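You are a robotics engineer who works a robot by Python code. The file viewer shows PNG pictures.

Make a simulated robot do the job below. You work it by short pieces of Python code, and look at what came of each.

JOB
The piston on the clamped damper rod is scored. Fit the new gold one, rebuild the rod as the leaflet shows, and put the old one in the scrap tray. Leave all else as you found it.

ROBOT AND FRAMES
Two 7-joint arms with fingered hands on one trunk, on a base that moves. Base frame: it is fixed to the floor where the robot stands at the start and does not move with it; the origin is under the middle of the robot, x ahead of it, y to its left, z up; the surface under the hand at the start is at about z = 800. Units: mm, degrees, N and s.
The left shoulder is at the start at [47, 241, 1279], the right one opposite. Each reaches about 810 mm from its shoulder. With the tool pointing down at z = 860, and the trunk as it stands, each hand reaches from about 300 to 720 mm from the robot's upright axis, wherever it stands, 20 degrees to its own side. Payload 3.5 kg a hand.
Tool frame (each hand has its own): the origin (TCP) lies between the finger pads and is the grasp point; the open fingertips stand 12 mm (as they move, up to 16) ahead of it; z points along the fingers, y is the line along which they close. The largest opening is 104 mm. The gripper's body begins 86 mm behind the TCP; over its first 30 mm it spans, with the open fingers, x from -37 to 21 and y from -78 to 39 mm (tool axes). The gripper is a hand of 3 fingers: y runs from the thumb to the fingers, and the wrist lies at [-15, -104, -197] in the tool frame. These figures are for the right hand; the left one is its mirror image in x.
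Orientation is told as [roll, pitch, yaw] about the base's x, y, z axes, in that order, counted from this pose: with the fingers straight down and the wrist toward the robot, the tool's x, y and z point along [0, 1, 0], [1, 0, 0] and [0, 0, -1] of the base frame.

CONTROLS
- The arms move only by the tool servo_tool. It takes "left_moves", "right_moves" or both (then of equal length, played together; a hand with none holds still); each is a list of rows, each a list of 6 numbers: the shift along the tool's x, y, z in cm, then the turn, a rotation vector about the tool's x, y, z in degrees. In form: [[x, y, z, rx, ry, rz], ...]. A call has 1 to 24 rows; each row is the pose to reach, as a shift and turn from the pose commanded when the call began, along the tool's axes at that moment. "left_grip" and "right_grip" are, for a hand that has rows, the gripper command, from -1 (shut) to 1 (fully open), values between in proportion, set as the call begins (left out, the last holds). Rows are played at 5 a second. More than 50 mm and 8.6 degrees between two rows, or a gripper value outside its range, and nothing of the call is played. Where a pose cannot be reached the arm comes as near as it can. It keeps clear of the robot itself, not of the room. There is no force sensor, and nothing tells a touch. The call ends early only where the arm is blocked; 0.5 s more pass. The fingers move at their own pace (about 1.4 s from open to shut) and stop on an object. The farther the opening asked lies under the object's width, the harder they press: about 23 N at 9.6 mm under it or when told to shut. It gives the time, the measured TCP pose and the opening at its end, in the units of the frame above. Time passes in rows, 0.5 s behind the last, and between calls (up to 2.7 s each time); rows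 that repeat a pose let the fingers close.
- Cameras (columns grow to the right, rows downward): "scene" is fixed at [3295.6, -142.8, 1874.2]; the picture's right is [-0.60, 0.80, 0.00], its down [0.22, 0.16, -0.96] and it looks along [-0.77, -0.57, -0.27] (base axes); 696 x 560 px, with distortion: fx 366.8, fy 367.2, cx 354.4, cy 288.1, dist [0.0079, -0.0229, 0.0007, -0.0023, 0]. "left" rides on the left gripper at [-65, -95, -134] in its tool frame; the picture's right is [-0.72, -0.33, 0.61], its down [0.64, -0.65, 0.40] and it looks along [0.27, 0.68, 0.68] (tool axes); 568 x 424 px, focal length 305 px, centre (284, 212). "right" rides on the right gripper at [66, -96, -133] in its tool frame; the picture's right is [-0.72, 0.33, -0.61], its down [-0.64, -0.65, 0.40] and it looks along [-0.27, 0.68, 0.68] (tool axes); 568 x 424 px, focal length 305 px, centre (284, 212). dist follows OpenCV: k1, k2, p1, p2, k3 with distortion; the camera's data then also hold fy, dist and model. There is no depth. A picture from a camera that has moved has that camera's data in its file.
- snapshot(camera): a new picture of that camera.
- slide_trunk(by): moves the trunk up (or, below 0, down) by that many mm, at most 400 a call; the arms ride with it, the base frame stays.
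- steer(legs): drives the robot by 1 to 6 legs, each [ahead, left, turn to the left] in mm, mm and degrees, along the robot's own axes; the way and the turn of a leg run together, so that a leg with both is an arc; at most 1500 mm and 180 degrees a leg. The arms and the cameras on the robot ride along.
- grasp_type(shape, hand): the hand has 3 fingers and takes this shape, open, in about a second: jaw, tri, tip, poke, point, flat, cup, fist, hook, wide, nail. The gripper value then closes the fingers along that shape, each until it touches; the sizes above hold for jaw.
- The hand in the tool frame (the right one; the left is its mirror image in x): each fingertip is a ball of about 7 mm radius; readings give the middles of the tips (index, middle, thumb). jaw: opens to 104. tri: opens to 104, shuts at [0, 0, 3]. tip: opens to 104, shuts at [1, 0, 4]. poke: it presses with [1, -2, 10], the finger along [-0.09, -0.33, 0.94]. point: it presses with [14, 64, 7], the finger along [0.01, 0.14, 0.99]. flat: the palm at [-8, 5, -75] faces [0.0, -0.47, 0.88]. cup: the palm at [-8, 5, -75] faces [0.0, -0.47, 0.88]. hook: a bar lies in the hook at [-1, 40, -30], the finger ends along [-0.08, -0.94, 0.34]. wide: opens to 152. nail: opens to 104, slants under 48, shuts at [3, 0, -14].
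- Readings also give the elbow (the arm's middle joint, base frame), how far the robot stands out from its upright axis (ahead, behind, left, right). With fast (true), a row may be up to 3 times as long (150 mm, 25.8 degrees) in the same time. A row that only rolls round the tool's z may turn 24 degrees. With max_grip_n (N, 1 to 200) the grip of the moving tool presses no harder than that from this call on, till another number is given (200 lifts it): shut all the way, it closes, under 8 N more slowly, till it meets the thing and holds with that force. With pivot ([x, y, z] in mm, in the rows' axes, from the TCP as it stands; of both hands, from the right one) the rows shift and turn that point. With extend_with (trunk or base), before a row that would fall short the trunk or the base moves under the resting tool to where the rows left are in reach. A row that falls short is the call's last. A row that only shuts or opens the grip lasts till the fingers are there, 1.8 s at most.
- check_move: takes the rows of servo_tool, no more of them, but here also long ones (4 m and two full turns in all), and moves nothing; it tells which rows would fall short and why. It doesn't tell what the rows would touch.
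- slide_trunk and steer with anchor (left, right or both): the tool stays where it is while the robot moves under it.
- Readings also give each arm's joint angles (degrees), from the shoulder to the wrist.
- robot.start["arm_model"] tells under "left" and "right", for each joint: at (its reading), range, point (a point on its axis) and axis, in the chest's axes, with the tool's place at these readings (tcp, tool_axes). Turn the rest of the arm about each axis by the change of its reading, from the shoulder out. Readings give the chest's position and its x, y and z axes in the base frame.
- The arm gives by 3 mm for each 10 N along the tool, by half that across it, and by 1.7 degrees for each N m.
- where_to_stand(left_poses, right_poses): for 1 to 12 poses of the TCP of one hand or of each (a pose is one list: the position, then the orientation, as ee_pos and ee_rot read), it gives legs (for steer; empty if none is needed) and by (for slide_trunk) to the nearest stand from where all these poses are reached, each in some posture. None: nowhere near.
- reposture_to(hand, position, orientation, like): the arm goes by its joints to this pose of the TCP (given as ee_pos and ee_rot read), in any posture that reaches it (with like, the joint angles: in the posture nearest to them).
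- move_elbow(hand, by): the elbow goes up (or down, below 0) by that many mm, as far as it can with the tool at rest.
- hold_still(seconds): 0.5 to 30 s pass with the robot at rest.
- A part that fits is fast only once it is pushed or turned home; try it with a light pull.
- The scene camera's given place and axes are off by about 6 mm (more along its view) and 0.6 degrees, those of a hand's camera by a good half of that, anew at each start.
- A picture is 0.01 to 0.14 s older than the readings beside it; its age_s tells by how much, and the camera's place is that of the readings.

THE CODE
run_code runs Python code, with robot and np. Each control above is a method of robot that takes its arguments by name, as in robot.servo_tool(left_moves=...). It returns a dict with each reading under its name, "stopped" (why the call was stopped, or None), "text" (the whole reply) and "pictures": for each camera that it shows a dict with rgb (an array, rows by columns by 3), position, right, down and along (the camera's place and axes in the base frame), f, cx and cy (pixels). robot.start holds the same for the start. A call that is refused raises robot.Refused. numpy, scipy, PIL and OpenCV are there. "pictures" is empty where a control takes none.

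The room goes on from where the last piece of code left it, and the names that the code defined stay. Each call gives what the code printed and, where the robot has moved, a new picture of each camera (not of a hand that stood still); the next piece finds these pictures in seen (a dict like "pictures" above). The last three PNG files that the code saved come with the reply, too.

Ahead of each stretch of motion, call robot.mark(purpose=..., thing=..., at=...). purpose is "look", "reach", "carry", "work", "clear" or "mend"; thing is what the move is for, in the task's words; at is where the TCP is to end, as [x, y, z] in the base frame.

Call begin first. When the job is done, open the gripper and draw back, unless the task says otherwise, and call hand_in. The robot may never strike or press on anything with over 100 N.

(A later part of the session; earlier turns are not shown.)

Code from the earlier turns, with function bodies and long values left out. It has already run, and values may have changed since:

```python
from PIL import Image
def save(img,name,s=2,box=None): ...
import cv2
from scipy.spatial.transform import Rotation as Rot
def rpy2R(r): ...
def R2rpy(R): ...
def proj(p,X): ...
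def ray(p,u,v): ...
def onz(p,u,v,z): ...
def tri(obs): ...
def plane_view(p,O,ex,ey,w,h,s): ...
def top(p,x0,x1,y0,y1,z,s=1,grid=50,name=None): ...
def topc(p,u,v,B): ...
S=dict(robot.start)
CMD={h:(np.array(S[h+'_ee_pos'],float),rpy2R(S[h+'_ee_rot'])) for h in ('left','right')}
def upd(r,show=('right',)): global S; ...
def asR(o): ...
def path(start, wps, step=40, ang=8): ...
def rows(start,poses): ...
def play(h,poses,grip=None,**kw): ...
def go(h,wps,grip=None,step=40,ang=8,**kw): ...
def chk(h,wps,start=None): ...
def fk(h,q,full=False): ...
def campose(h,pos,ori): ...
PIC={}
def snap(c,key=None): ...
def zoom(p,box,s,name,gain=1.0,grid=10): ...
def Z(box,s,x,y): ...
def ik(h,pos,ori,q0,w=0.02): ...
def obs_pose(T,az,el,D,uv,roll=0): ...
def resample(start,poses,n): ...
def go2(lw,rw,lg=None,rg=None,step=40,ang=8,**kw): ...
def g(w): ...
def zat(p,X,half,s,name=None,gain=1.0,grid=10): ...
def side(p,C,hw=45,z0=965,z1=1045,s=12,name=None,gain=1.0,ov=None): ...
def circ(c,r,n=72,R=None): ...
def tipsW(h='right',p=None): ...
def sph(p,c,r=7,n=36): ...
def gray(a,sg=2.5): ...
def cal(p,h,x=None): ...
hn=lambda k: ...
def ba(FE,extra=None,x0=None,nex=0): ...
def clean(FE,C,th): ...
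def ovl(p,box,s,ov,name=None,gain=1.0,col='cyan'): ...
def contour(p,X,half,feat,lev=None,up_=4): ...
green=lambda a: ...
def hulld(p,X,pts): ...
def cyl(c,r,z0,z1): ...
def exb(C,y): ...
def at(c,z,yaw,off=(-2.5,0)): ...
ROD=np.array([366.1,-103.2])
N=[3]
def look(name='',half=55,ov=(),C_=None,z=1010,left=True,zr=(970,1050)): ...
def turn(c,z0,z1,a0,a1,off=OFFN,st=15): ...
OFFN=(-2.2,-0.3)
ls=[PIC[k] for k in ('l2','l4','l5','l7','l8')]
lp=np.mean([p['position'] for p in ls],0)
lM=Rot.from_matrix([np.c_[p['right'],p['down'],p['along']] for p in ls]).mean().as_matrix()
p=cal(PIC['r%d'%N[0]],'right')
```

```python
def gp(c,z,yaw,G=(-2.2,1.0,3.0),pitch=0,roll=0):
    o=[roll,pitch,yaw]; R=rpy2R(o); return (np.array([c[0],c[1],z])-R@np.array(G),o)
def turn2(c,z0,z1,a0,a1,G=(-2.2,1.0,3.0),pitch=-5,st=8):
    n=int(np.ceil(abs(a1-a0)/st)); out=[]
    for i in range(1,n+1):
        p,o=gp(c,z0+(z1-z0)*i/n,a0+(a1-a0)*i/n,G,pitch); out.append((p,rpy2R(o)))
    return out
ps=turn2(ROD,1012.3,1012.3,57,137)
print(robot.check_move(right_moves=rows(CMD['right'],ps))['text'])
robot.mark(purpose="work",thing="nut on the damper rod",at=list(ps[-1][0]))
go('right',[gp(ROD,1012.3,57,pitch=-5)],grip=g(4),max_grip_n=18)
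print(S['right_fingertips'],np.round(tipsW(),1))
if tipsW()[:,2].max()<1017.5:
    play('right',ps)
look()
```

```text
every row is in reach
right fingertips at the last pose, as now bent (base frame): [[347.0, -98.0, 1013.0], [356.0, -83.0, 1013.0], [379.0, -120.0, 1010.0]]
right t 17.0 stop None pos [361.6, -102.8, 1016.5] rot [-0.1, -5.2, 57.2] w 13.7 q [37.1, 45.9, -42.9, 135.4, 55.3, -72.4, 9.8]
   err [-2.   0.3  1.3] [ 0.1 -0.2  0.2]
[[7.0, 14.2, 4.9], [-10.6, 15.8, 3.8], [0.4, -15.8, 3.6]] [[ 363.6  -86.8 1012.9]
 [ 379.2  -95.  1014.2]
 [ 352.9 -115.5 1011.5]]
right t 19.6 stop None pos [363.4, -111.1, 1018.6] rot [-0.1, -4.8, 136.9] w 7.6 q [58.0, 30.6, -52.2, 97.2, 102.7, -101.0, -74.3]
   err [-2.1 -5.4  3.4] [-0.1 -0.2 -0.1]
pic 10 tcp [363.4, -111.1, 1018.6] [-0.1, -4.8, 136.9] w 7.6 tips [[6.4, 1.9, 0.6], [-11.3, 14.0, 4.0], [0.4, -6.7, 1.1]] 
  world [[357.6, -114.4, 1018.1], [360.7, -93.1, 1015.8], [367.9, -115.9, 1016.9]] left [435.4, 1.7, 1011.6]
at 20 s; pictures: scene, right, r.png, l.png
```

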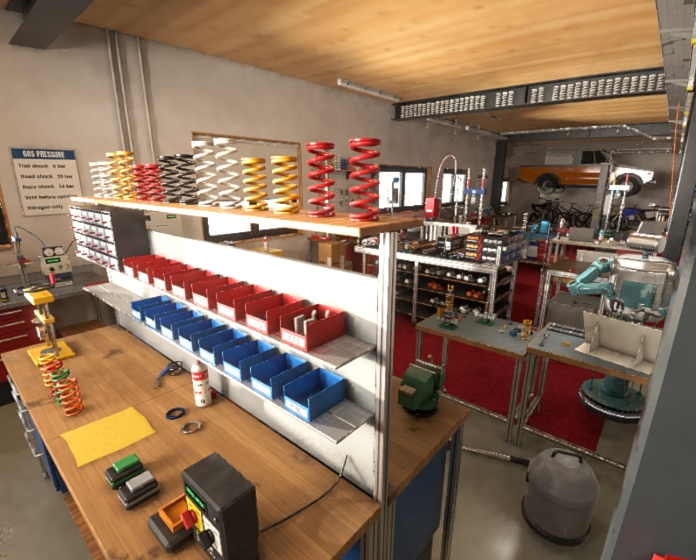

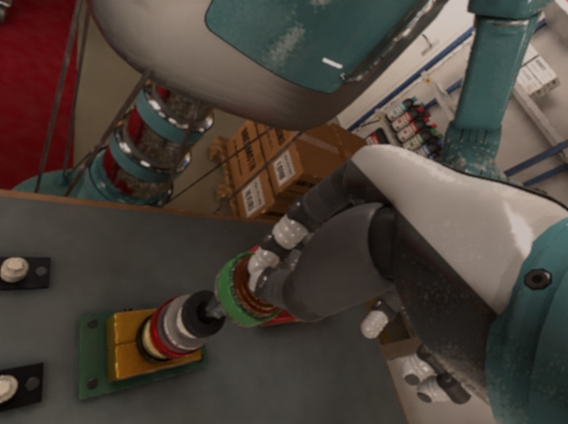

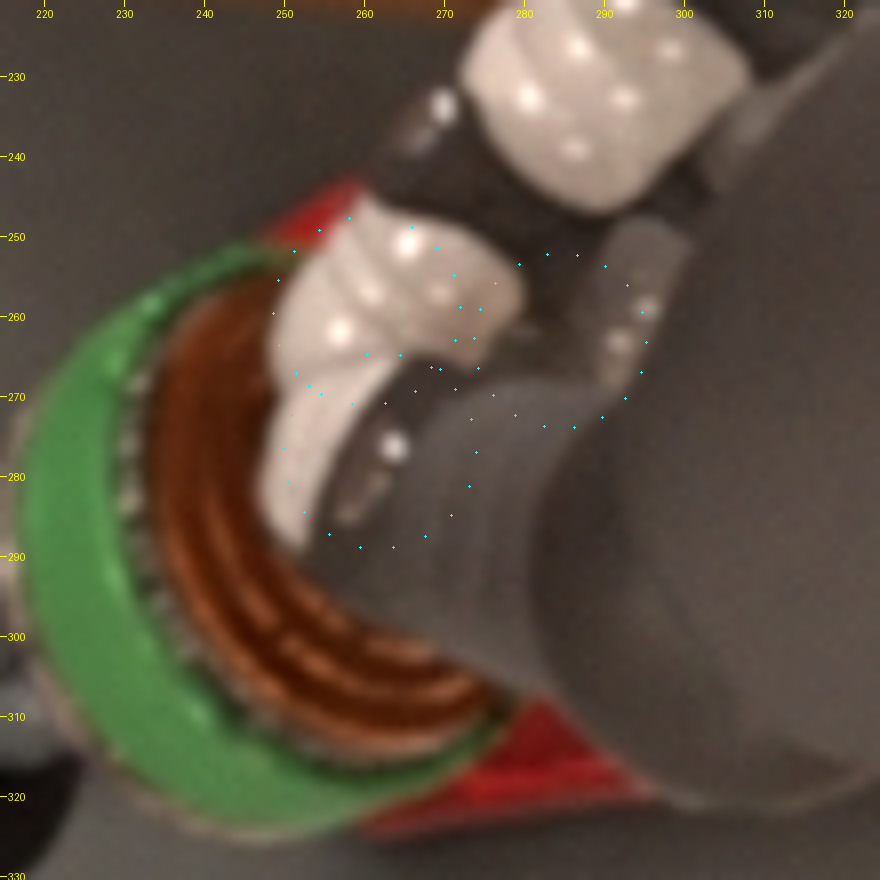

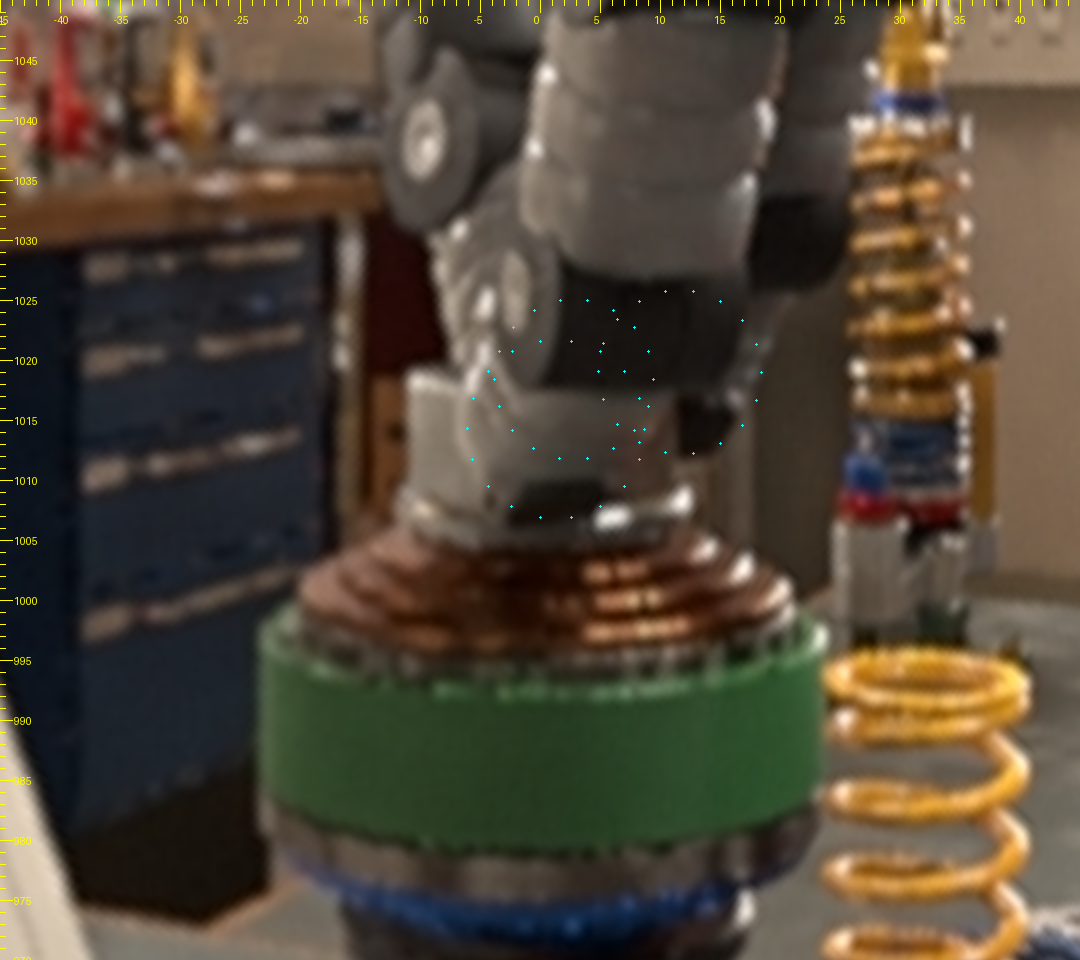

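```python
robot.mark(purpose="work",thing="nut on the damper rod",at=list(gp(ROD,1014,40,pitch=-3)[0]))
go('right',[gp(ROD,1015,137,pitch=-5)],grip=g(32))
ps=turn2(ROD,1015,1014,137,40,pitch=-4,st=8)
play('right',ps)
look()
p=cal(PIC['r%d'%N[0]],'right')
top(p,ROD[0]-25,ROD[0]+25,ROD[1]-25,ROD[1]+25,1018,16,grid=10).point(lambda v:min(255,v*1.8)).save('a.png')
```

```text
right t 21.2 stop None pos [364.7, -109.2, 1017.0] rot [0.1, -5.0, 137.1] w 13.8 q [57.9, 30.5, -52.4, 97.1, 102.6, -101.0, -74.5]
   err [-0.8 -3.5 -0.9] [-0.1  0.1  0.1]
right t 24.4 stop None pos [363.8, -102.8, 1017.2] rot [0.0, -3.9, 39.9] w 33.3 q [37.0, 42.1, -45.6, 140.3, 39.6, -82.7, 30.7]
   err [ 0.  -0.5  0.3] [-0.1  0.1 -0.1]
pic 11 tcp [363.8, -102.8, 1017.2] [0.0, -3.9, 39.9] w 33.3 tips [[5.7, 23.2, 5.3], [-11.2, 23.2, 4.0], [0.4, -23.9, 2.4]] 
  world [[378.2, -83.3, 1013.5], [388.9, -96.4, 1014.8], [345.4, -117.7, 1013.2]] left [433.6, 3.7, 1013.0]
at 24 s; pictures: scene, right, r.png, l.png, a.png
```

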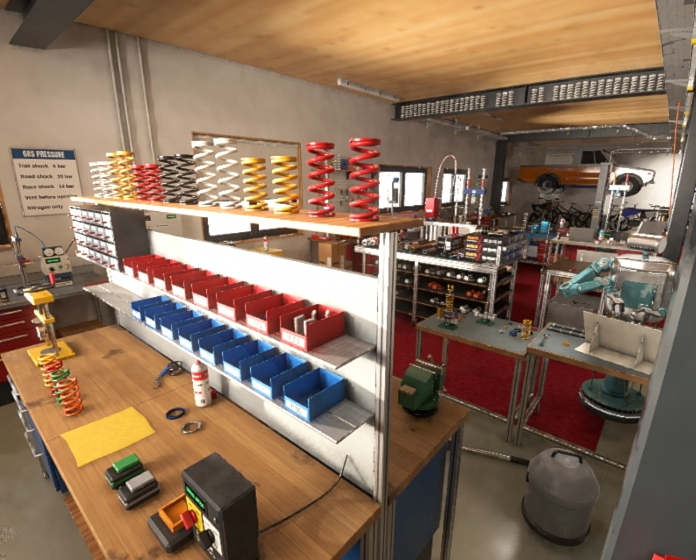

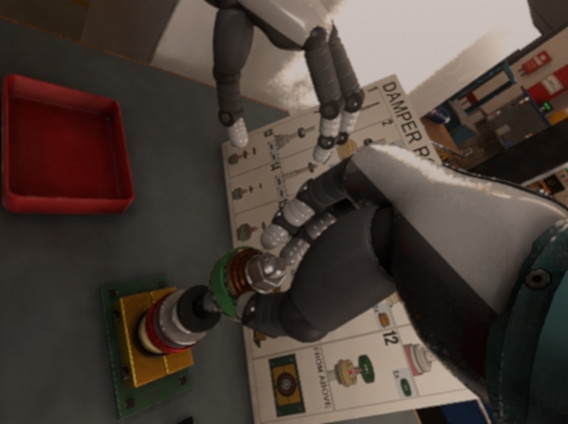

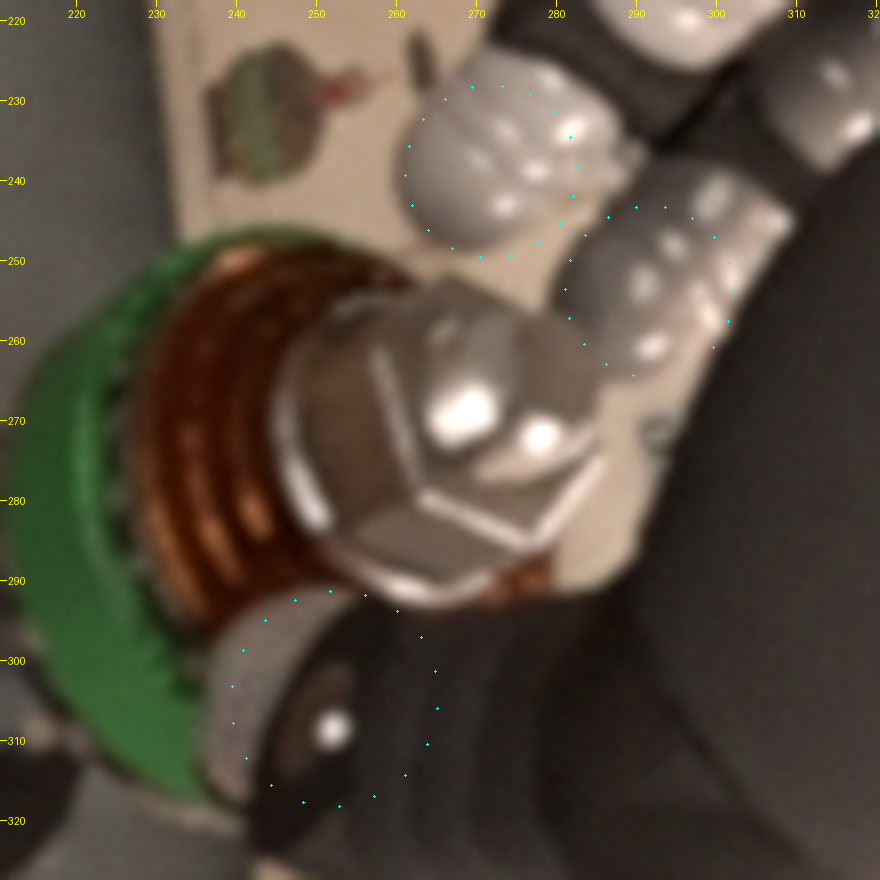

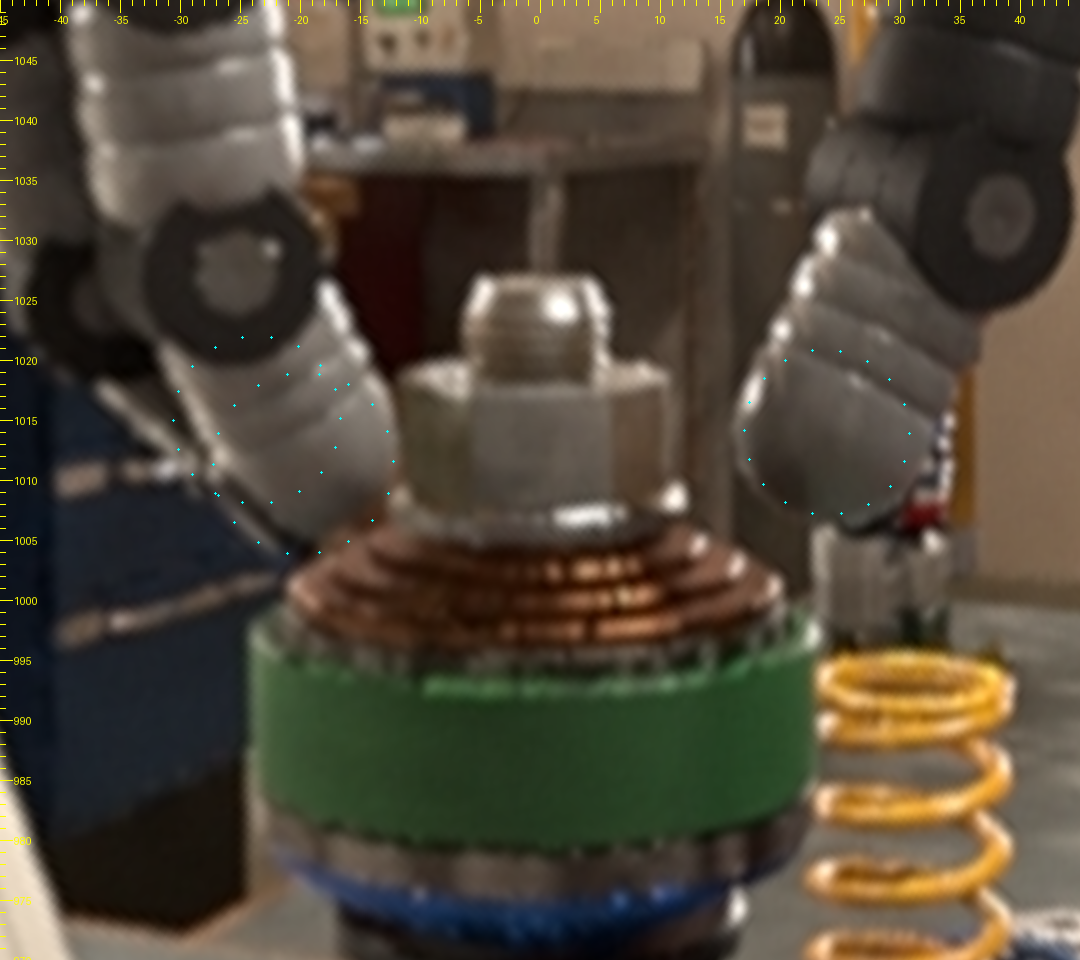

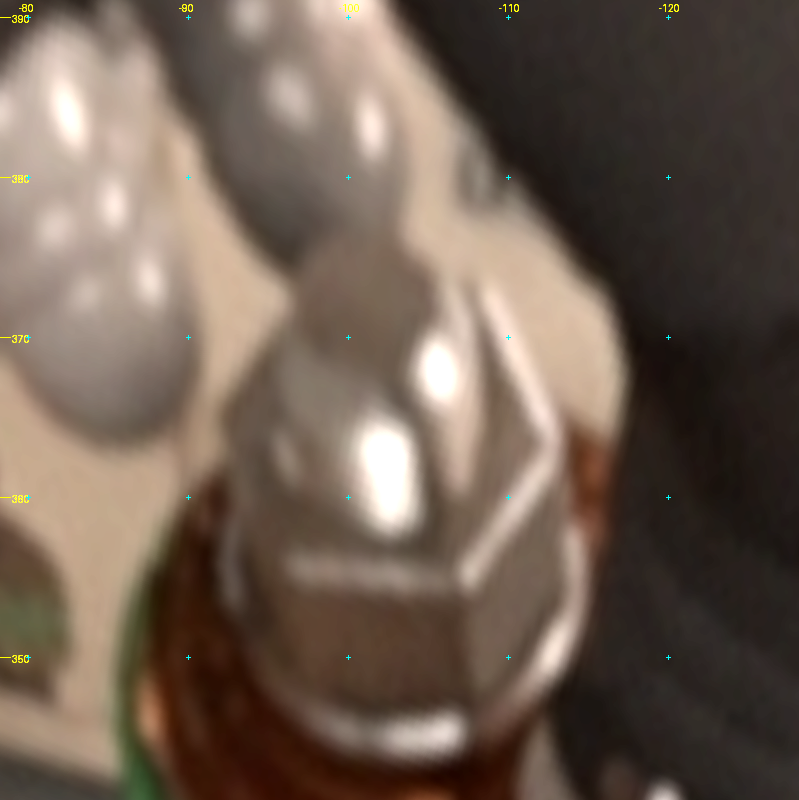

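```python
def grip(h,val,**kw):
    r=robot.servo_tool(**{h+'_moves':[[0.]*6],h+'_grip':float(val)},**kw); upd(r,(h,)); print('   tips',r[h+'_fingertips'],np.round(tipsW(h),1).tolist()); return r
GN=(-2.2,0.0,3.3)
robot.mark(purpose="work",thing="nut on the damper rod",at=list(gp(ROD,1018,53,GN,-3)[0]))
go('right',[gp(ROD,1014,53,GN,-3)],grip=g(24))
grip('right',-1,max_grip_n=5)
go('right',[gp(ROD,1018,53,GN,-3)+(2,)])
look()
```

```text
right t 25.2 stop None pos [364.0, -102.4, 1016.9] rot [-0.1, -3.1, 53.1] w 28.1 q [39.8, 44.6, -45.3, 135.9, 52.3, -76.2, 16.1]
   err [-0.2 -0.4 -0.4] [ 0.  -0.1  0.1]
right t 26.3 stop None pos [362.9, -102.6, 1018.8] rot [0.1, -3.3, 53.1] w 5.6 q [40.0, 44.7, -45.1, 136.1, 52.6, -76.4, 16.3]
   tips [[6.8, 10.3, 4.1], [-12.0, 10.9, 4.9], [0.4, -11.4, 2.9]] [[363.8, -90.1, 1015.3], [379.2, -100.9, 1014.5], [355.8, -111.3, 1015.2]]
right t 27.3 stop None pos [362.3, -103.9, 1020.7] rot [0.1, -3.3, 53.1] w 2.7 q [40.2, 44.8, -44.8, 136.4, 53.0, -76.7, 16.5]
   err [-1.9 -1.9 -0.6] [ 0.3 -0.1  0.1]
pic 12 tcp [362.3, -103.9, 1020.7] [0.1, -3.3, 53.1] w 2.7 tips [[7.6, 9.6, 5.7], [-9.8, 10.4, 5.4], [-0.4, -10.8, 2.7]] 
  world [[362.2, -91.4, 1015.6], [376.6, -101.2, 1015.9], [356.2, -112.6, 1017.4]] left [433.5, 3.5, 1013.1]
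at 28 s; pictures: scene, right, r.png, l.png
```

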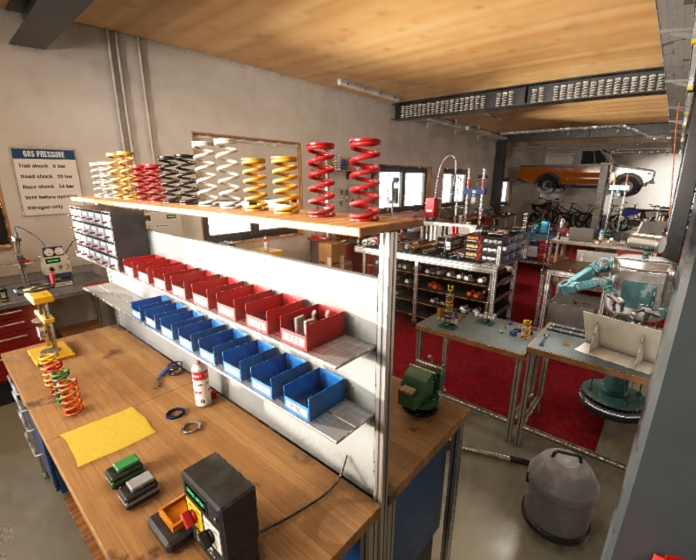

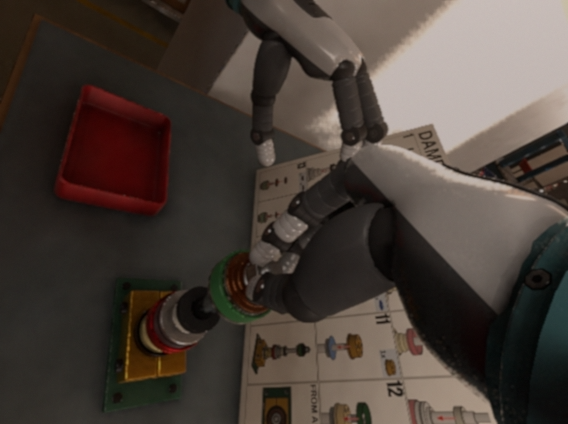

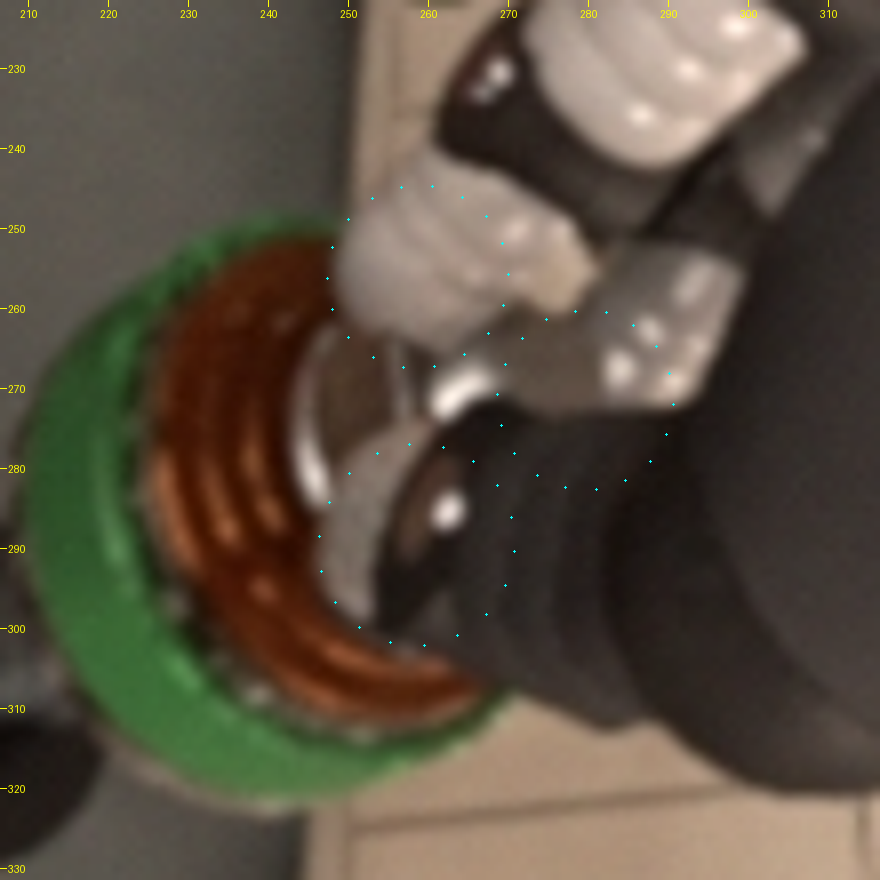

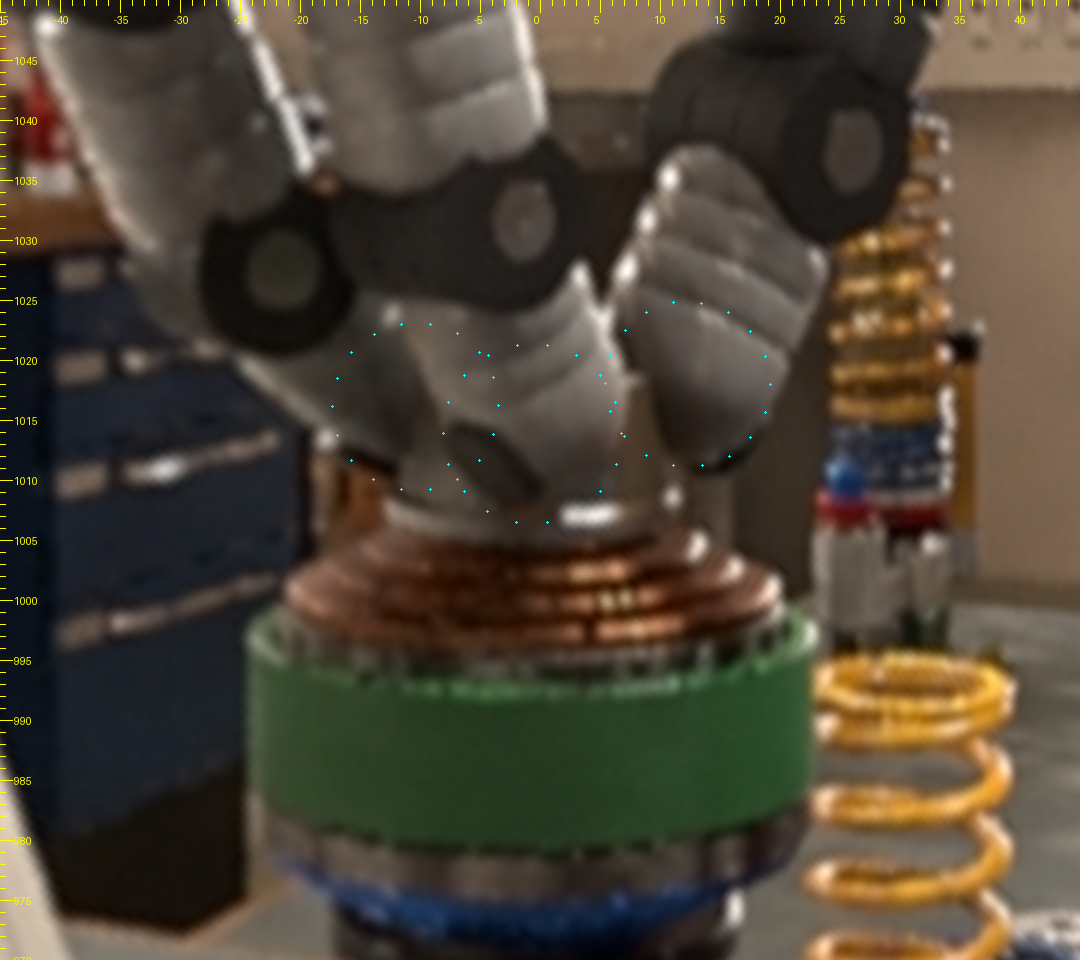

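```python
LREF=dict(PIC['l4']); LREF['position']=lp; LREF['right'],LREF['down'],LREF['along']=lM.T; LREF=cal(LREF,'left')
def sideimg(p,C,hw,z0,z1,s):
    d=np.array([C[0],C[1],0])-p['position']; d[2]=0; d/=np.linalg.norm(d); e=np.array([d[1],-d[0],0])
    return plane_view(p,np.array([C[0],C[1],z1])-e*hw,e,[0,0,-1],2*hw,z1-z0,s)
def lreg(p,verbose=True):
    # fixed left camera pose, refined by the lower rod parts (which never move)
    q=dict(LREF); q['rgb']=p['rgb']
    a=sideimg(LREF,ROD,24,925,972,6).astype('f4').mean(2); b=sideimg(q,ROD,28,921,976,6).astype('f4').mean(2)
    m=cv2.matchTemplate(b,a,cv2.TM_CCOEFF_NORMED); _,mx,_,(i,j)=cv2.minMaxLoc(m)
    dx,dz=(i-24)/6,-(j-24)/6
    d=np.array([ROD[0],ROD[1],0])-q['position']; d[2]=0; d/=np.linalg.norm(d); e=np.array([d[1],-d[0],0])
    if verbose: print('   left reg',round(dx,2),round(dz,2),round(mx,2))
    if mx>0.8: q['position']=q['position']-e*dx-np.array([0,0,dz])
    return q
ims=[side(lreg(PIC[k]),ROD,20,995,1032,14) for k in ('l2','l4','l7','l11','l12','l10')]
def sheet(ims,n,name):
    w,h=max(i.width for i in ims),max(i.height for i in ims); S_=Image.new('RGB',(w*n,h*((len(ims)+n-1)//n)))
    for i,im in enumerate(ims): S_.paste(im,(w*(i%n),h*(i//n)))
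    S_.save(name)
sheet(ims,3,'a.png')
```

```text
left reg 0.17 0.5 0.96
   left reg 0.0 0.0 1.0
   left reg 0.0 -0.17 0.99
   left reg 0.0 0.0 0.99
   left reg -0.33 0.0 0.98
   left reg -1.17 -0.33 0.95
at 28 s; pictures: a.png
```

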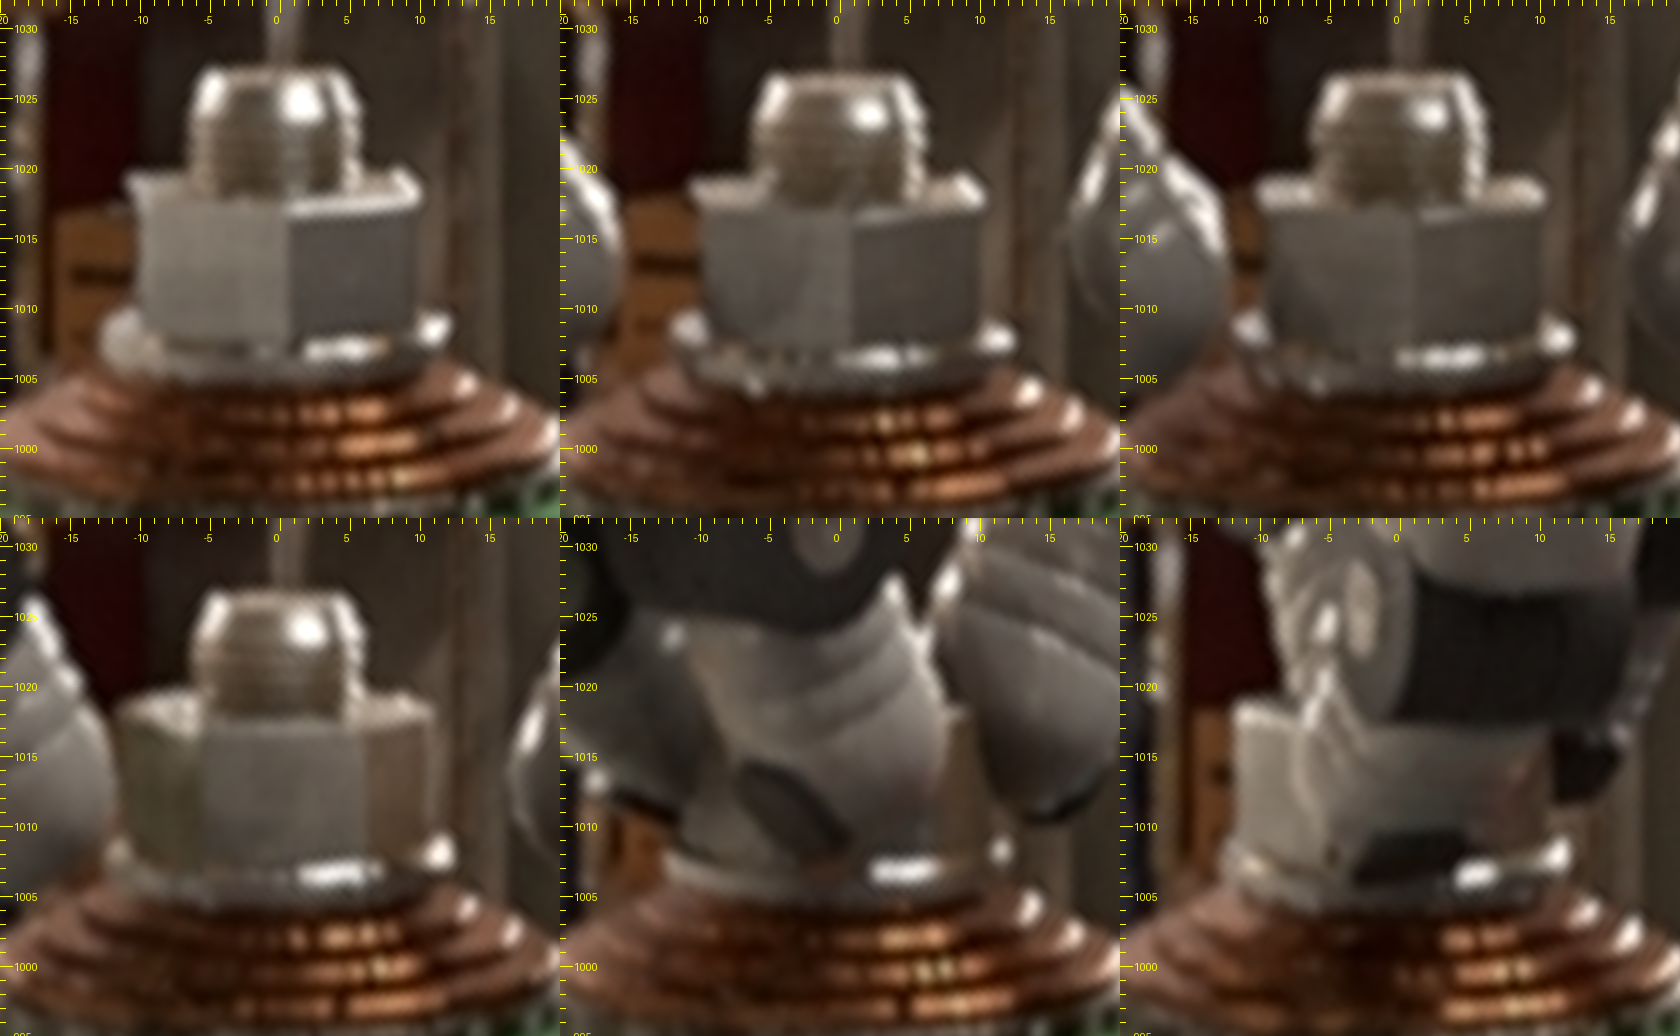

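```python
def look(half=55,ov=(),C_=None,z=1010,left=True,zr=(975,1045),right=True):
    N[0]+=1; n=N[0]; c=ROD if C_ is None else C_
    pr=cal(snap('right','r%d'%n),'right'); out=[pr]
    tw=tipsW(); ims=[]
    u,v=np.round(proj(pr,[c[0],c[1],z])[0]).astype(int)
    ims.append(ovl(pr,(u-half,v-half,u+half,v+half),770/(2*half),list(ov)+[sph(pr,t,n=18) for t in tw],None,1.7))
    if left:
        pl=lreg(snap('left','l%d'%n)); out.append(pl)
        ims.append(side(pl,c,38,zr[0],zr[1],11,None,ov=list(ov)))
    sheet(ims,len(ims),'v.png')
    print('pic',n,'tcp',S['right_ee_pos'],S['right_ee_rot'],'w',S['right_gripper_width'],'tips',S['right_fingertips'],'\n  world',np.round(tw,1).tolist())
    return out
robot.mark(purpose="mend",thing="nut on the damper rod",at=list(gp(ROD,1014,53,GN,-3)[0]))
grip('right',g(23),max_grip_n=200)
go('right',[gp(ROD,1014,53,GN,-3)])
grip('right',g(13))
look()
```

```text
right t 29.1 stop None pos [363.3, -102.5, 1021.4] rot [0.1, -3.3, 53.1] w 20.8 q [40.1, 44.7, -44.9, 136.3, 52.8, -76.6, 16.5]
   tips [[6.0, 18.3, 4.1], [-11.1, 19.2, 3.6], [-0.3, -20.6, 2.6]] [[369.6, -84.1, 1018.4], [383.8, -93.7, 1018.9], [351.3, -119.0, 1017.6]]
right t 29.6 stop None pos [363.7, -102.2, 1016.9] rot [0.0, -3.1, 53.0] w 20.8 q [39.5, 44.8, -45.2, 136.1, 52.2, -76.0, 16.2]
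   err [-0.5 -0.2 -0.4] [ 0.1 -0.1  0. ]
right t 30.7 stop None pos [361.4, -102.5, 1019.8] rot [0.2, -3.2, 53.3] w 13.9 q [39.7, 44.9, -45.0, 136.4, 52.6, -76.2, 16.4]
   tips [[6.0, 8.7, 2.5], [-12.2, 13.4, 2.4], [0.1, -8.3, 0.5]] [[361.9, -91.8, 1017.8], [379.3, -98.9, 1018.1], [356.4, -109.1, 1018.8]]
   left reg -0.67 0.0 0.98
pic 13 tcp [361.4, -102.5, 1019.8] [0.2, -3.2, 53.3] w 13.9 tips [[6.0, 8.7, 2.5], [-12.2, 13.4, 2.4], [0.1, -8.3, 0.5]] 
  world [[361.9, -91.8, 1017.8], [379.3, -98.9, 1018.1], [356.4, -109.1, 1018.8]]
at 31 s; pictures: scene, right, v.png
```

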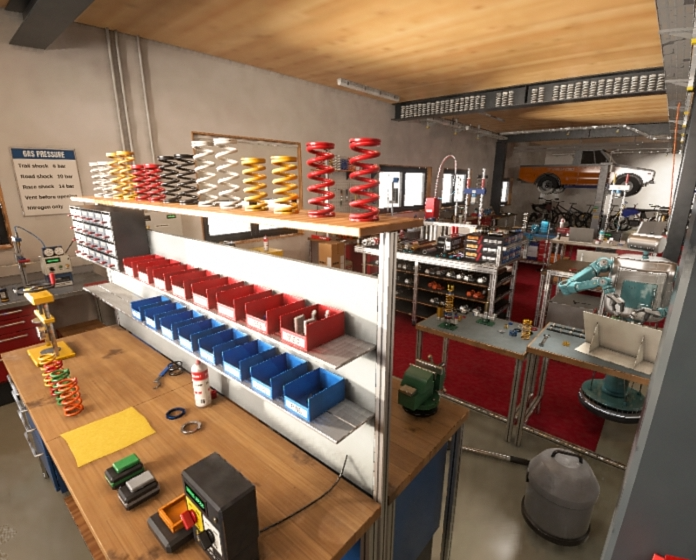

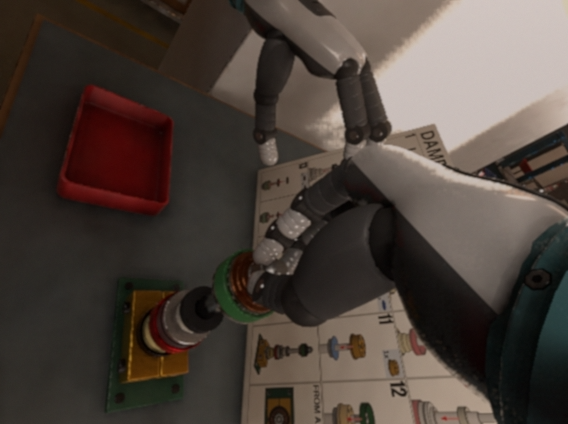

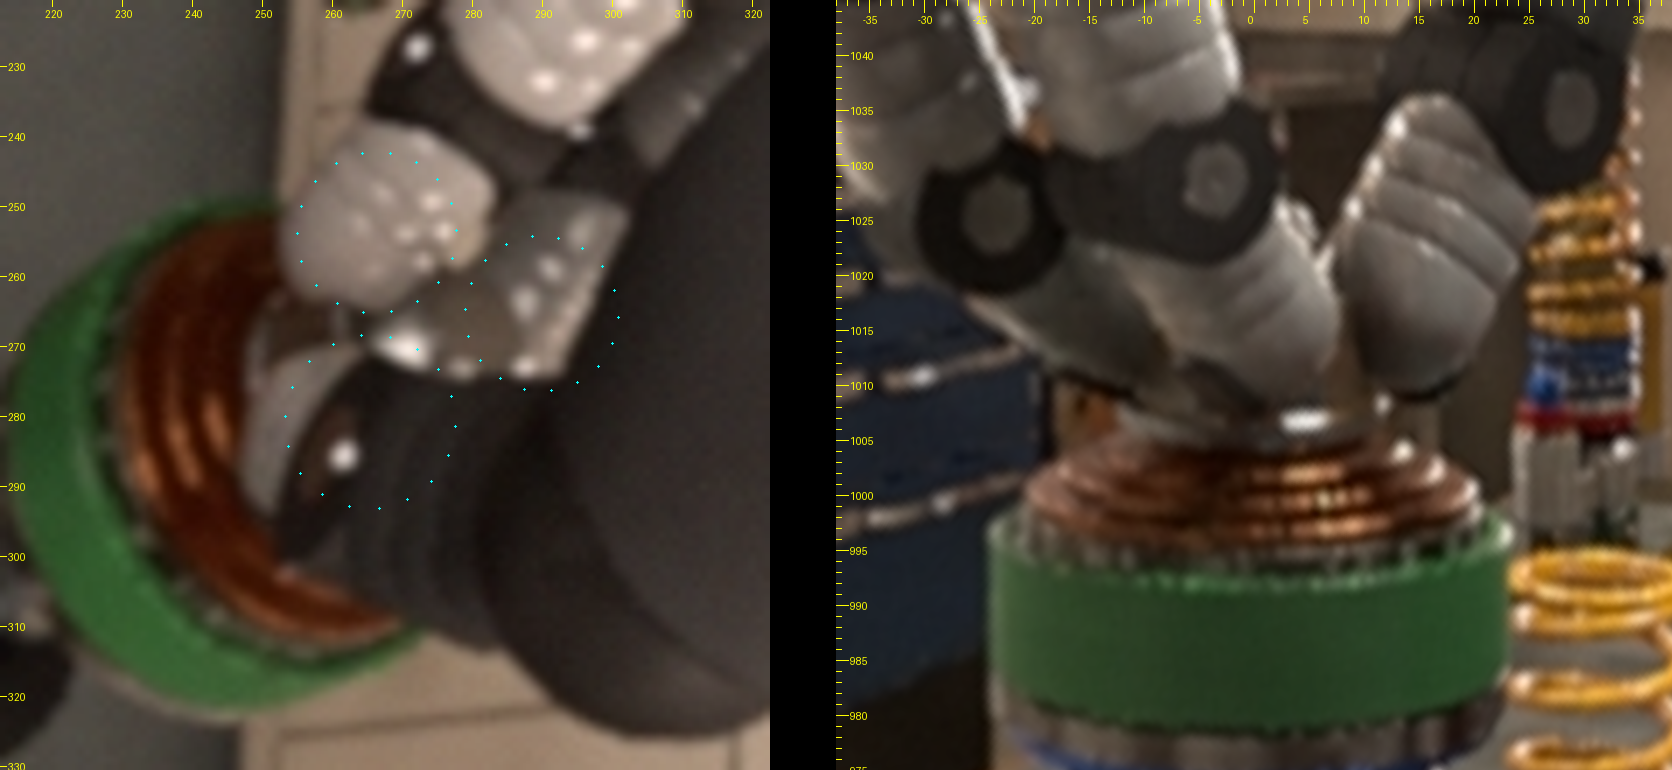

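```python
robot.mark(purpose="work",thing="nut on the damper rod",at=list(gp(ROD,1022,53,GN,-3)[0]))
go('right',[gp(ROD,1022,53,(-2.2,1.0,3.3),-3)+(3,)])
look()
```

```text
right t 31.8 stop None pos [362.1, -102.1, 1024.4] rot [0.0, -3.3, 53.1] w 13.9 q [40.6, 44.7, -44.7, 136.5, 53.4, -77.0, 16.7]
   err [-1.5  0.7 -0.8] [ 0.2 -0.2  0.1]
   left reg 0.0 0.0 0.99
pic 14 tcp [362.1, -102.1, 1024.4] [0.0, -3.3, 53.1] w 13.9 tips [[5.9, 12.7, 4.6], [-11.4, 13.5, 3.6], [-0.2, -12.8, 1.8]] 
  world [[365.2, -88.2, 1020.5], [379.4, -98.0, 1021.6], [354.6, -112.4, 1021.9]]
at 32 s; pictures: scene, right, v.png
```

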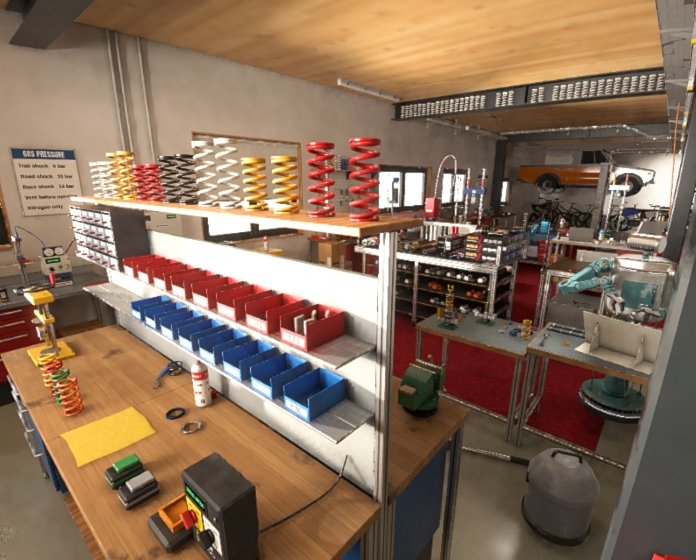

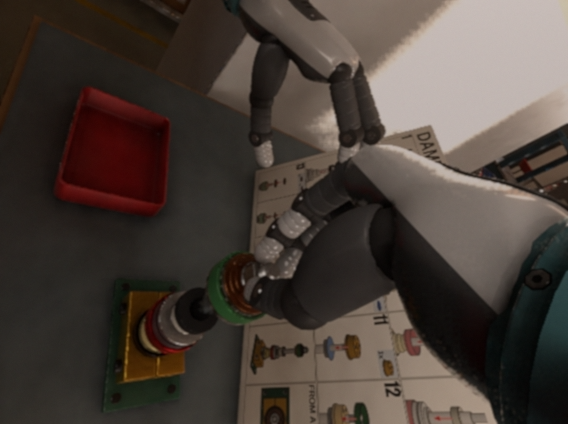

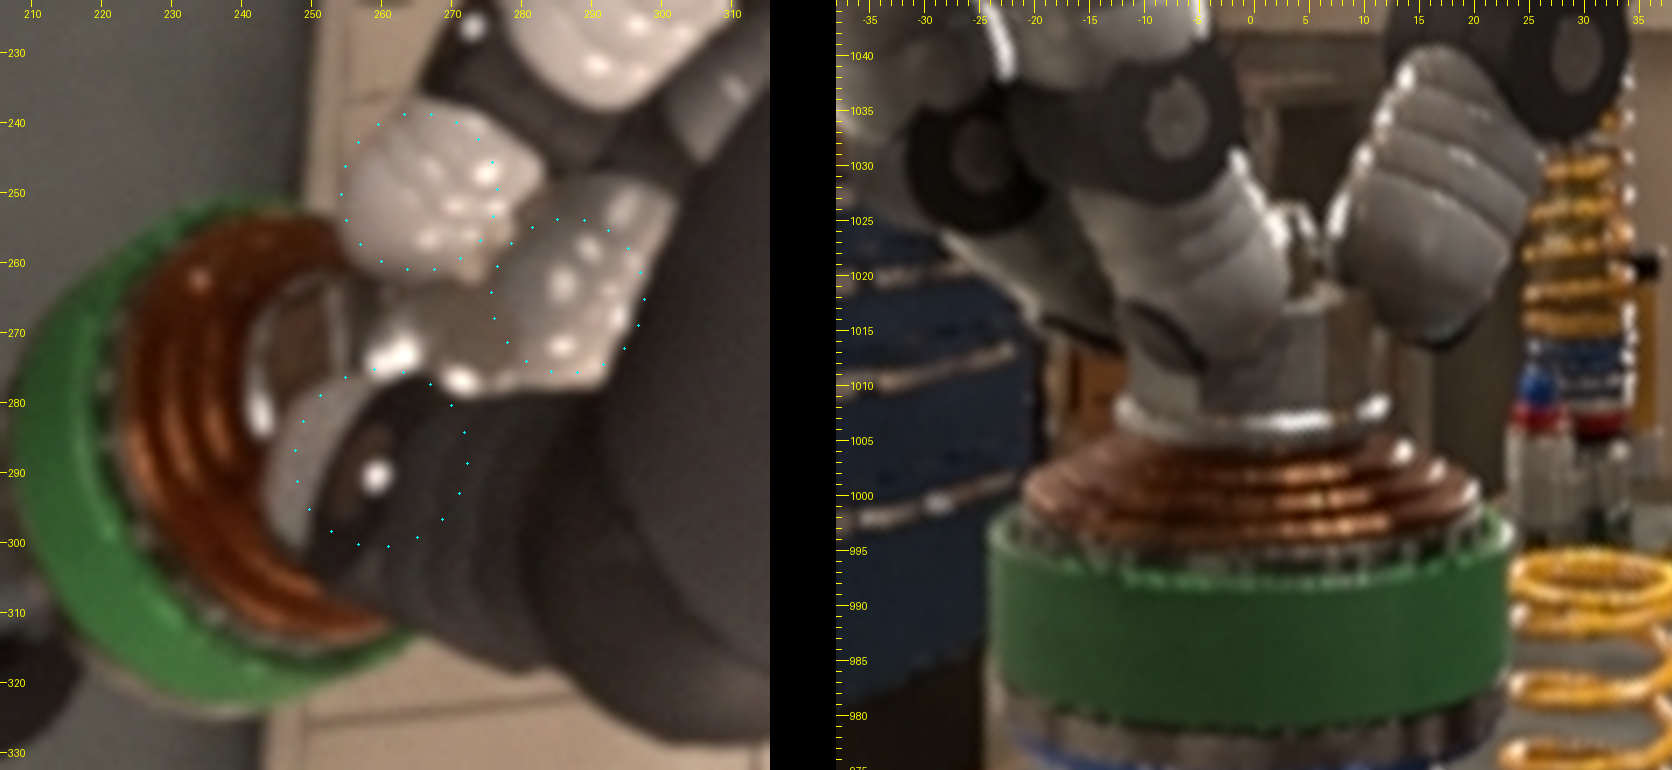

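```python
robot.mark(purpose="mend",thing="nut on the damper rod",at=list(CMD['right'][0]))
r=upd(robot.grasp_type(shape='nail',hand='right')); print(r['right_fingertips'])
go('right',[gp(ROD,1022,53,(2.0,0,0),0)],grip=g(32))
robot.hold_still(seconds=0.8)
look(zr=(990,1060))
```

```text
right t 32.7 stop None pos [362.1, -102.6, 1024.4] rot [0.0, -3.3, 53.1] w 97.0 q [40.6, 44.8, -44.6, 136.6, 53.4, -77.0, 16.7]
[[0.0, 56.0, 3.1], [-8.6, -4.0, -43.0], [0.6, -56.5, 2.2]]
right t 33.5 stop None pos [367.0, -105.2, 1021.5] rot [0.0, 0.2, 53.1] w 66.3 q [43.2, 43.0, -45.9, 134.1, 54.9, -80.4, 16.5]
   err [-0.7 -0.8 -0.5] [-0.2  0.1  0.1]
   left reg 0.0 0.0 0.98
pic 15 tcp [367.0, -105.2, 1021.5] [0.0, 0.2, 53.1] w 66.3 tips [[0.0, 34.4, -3.4], [-9.7, -4.8, -47.1], [0.5, -40.8, 0.7]] 
  world [[387.7, -77.7, 1024.8], [372.0, -114.7, 1068.6], [342.1, -137.5, 1020.9]]
at 34 s; pictures: scene, right, v.png
```

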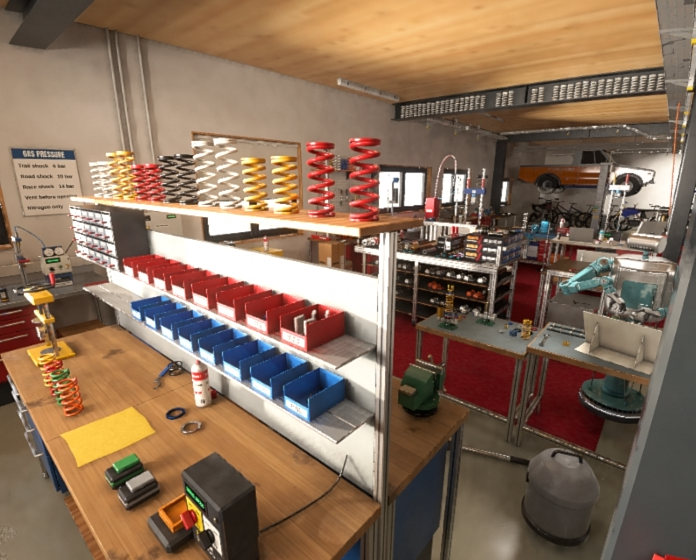

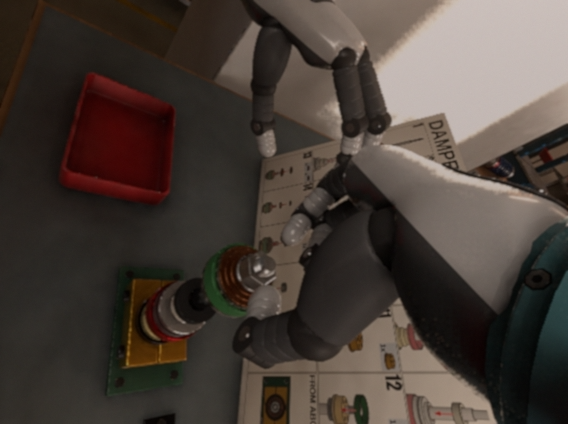

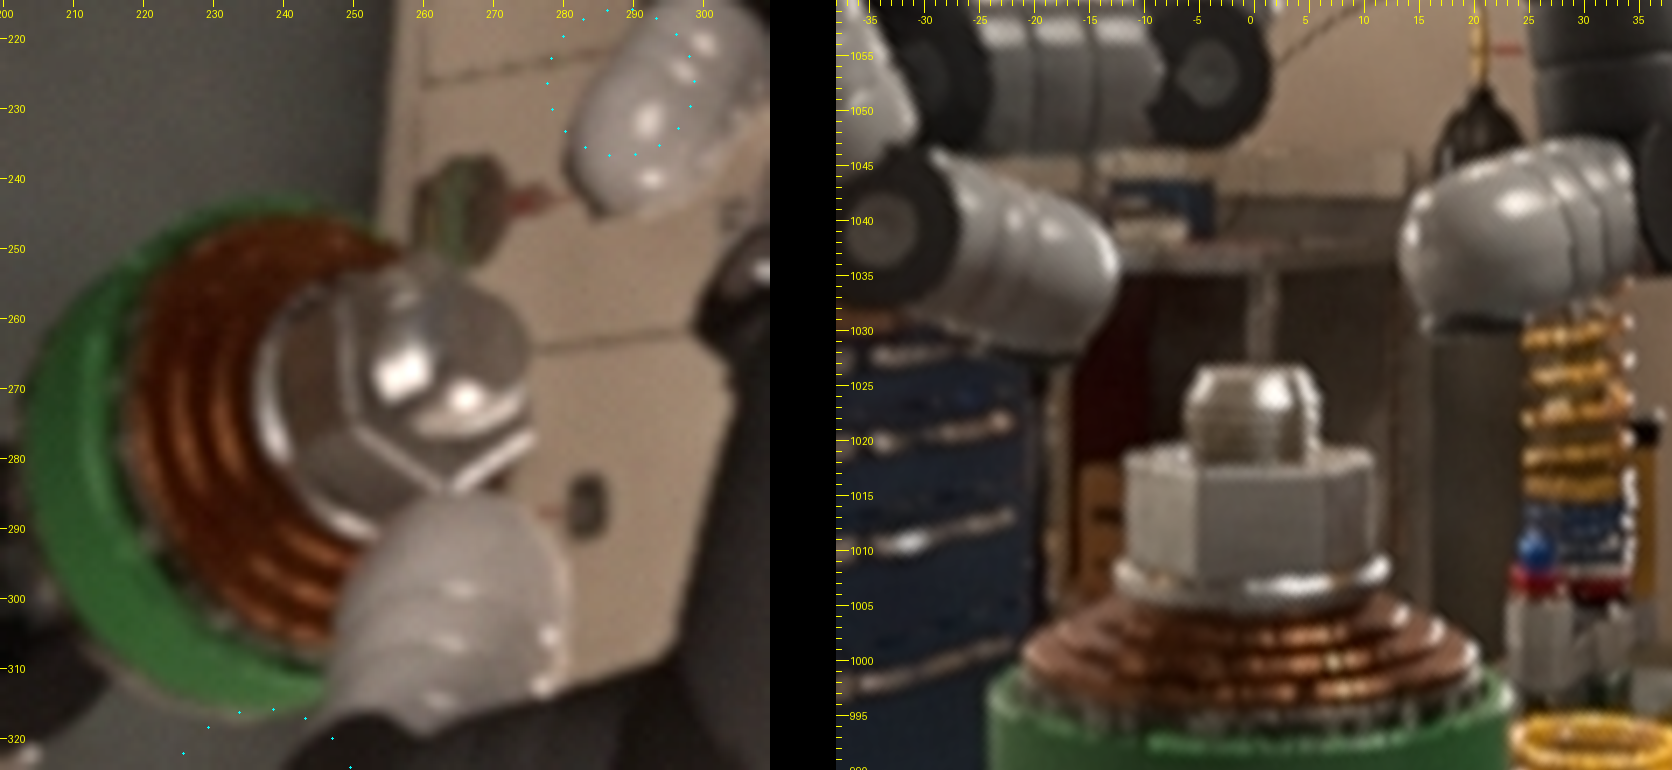

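```python
r=robot.snapshot(camera='right'); print(r.keys(), r['text'])
r=robot.check_move(right_moves=[[0.]*6]); print(r.keys(), r['text'])
pr=cal(PIC['r15'],'right'); pl=lreg(PIC['l15'])
print(pr['raw'][0]-PIC['r15']['R']@np.array([65.5,-96,-133.3]),CMD['right'][0])
side(pl,ROD,45,1005,1065,16,'l.png',gain=1.5)
zoom(pr,(225,195,325,345),7,'r.png',1.8)
```

```text
dict_keys(['stopped', 'text', 'taken', 'pictures']) taken
dict_keys(['stopped', 'text', 'every row is in reach', 'right fingertips at the last pose, as now bent (base frame)', 'pictures']) every row is in reach
right fingertips at the last pose, as now bent (base frame): [[379.0, -85.0, 1036.0], [372.0, -114.0, 1069.0], [351.0, -124.0, 1037.0]]
   left reg 0.0 0.0 0.98
[ 368.83995776 -107.23036159 1021.46570957] [ 367.69727102 -104.40363005 1022.        ]
at 34 s; pictures: scene, l.png, r.png
```

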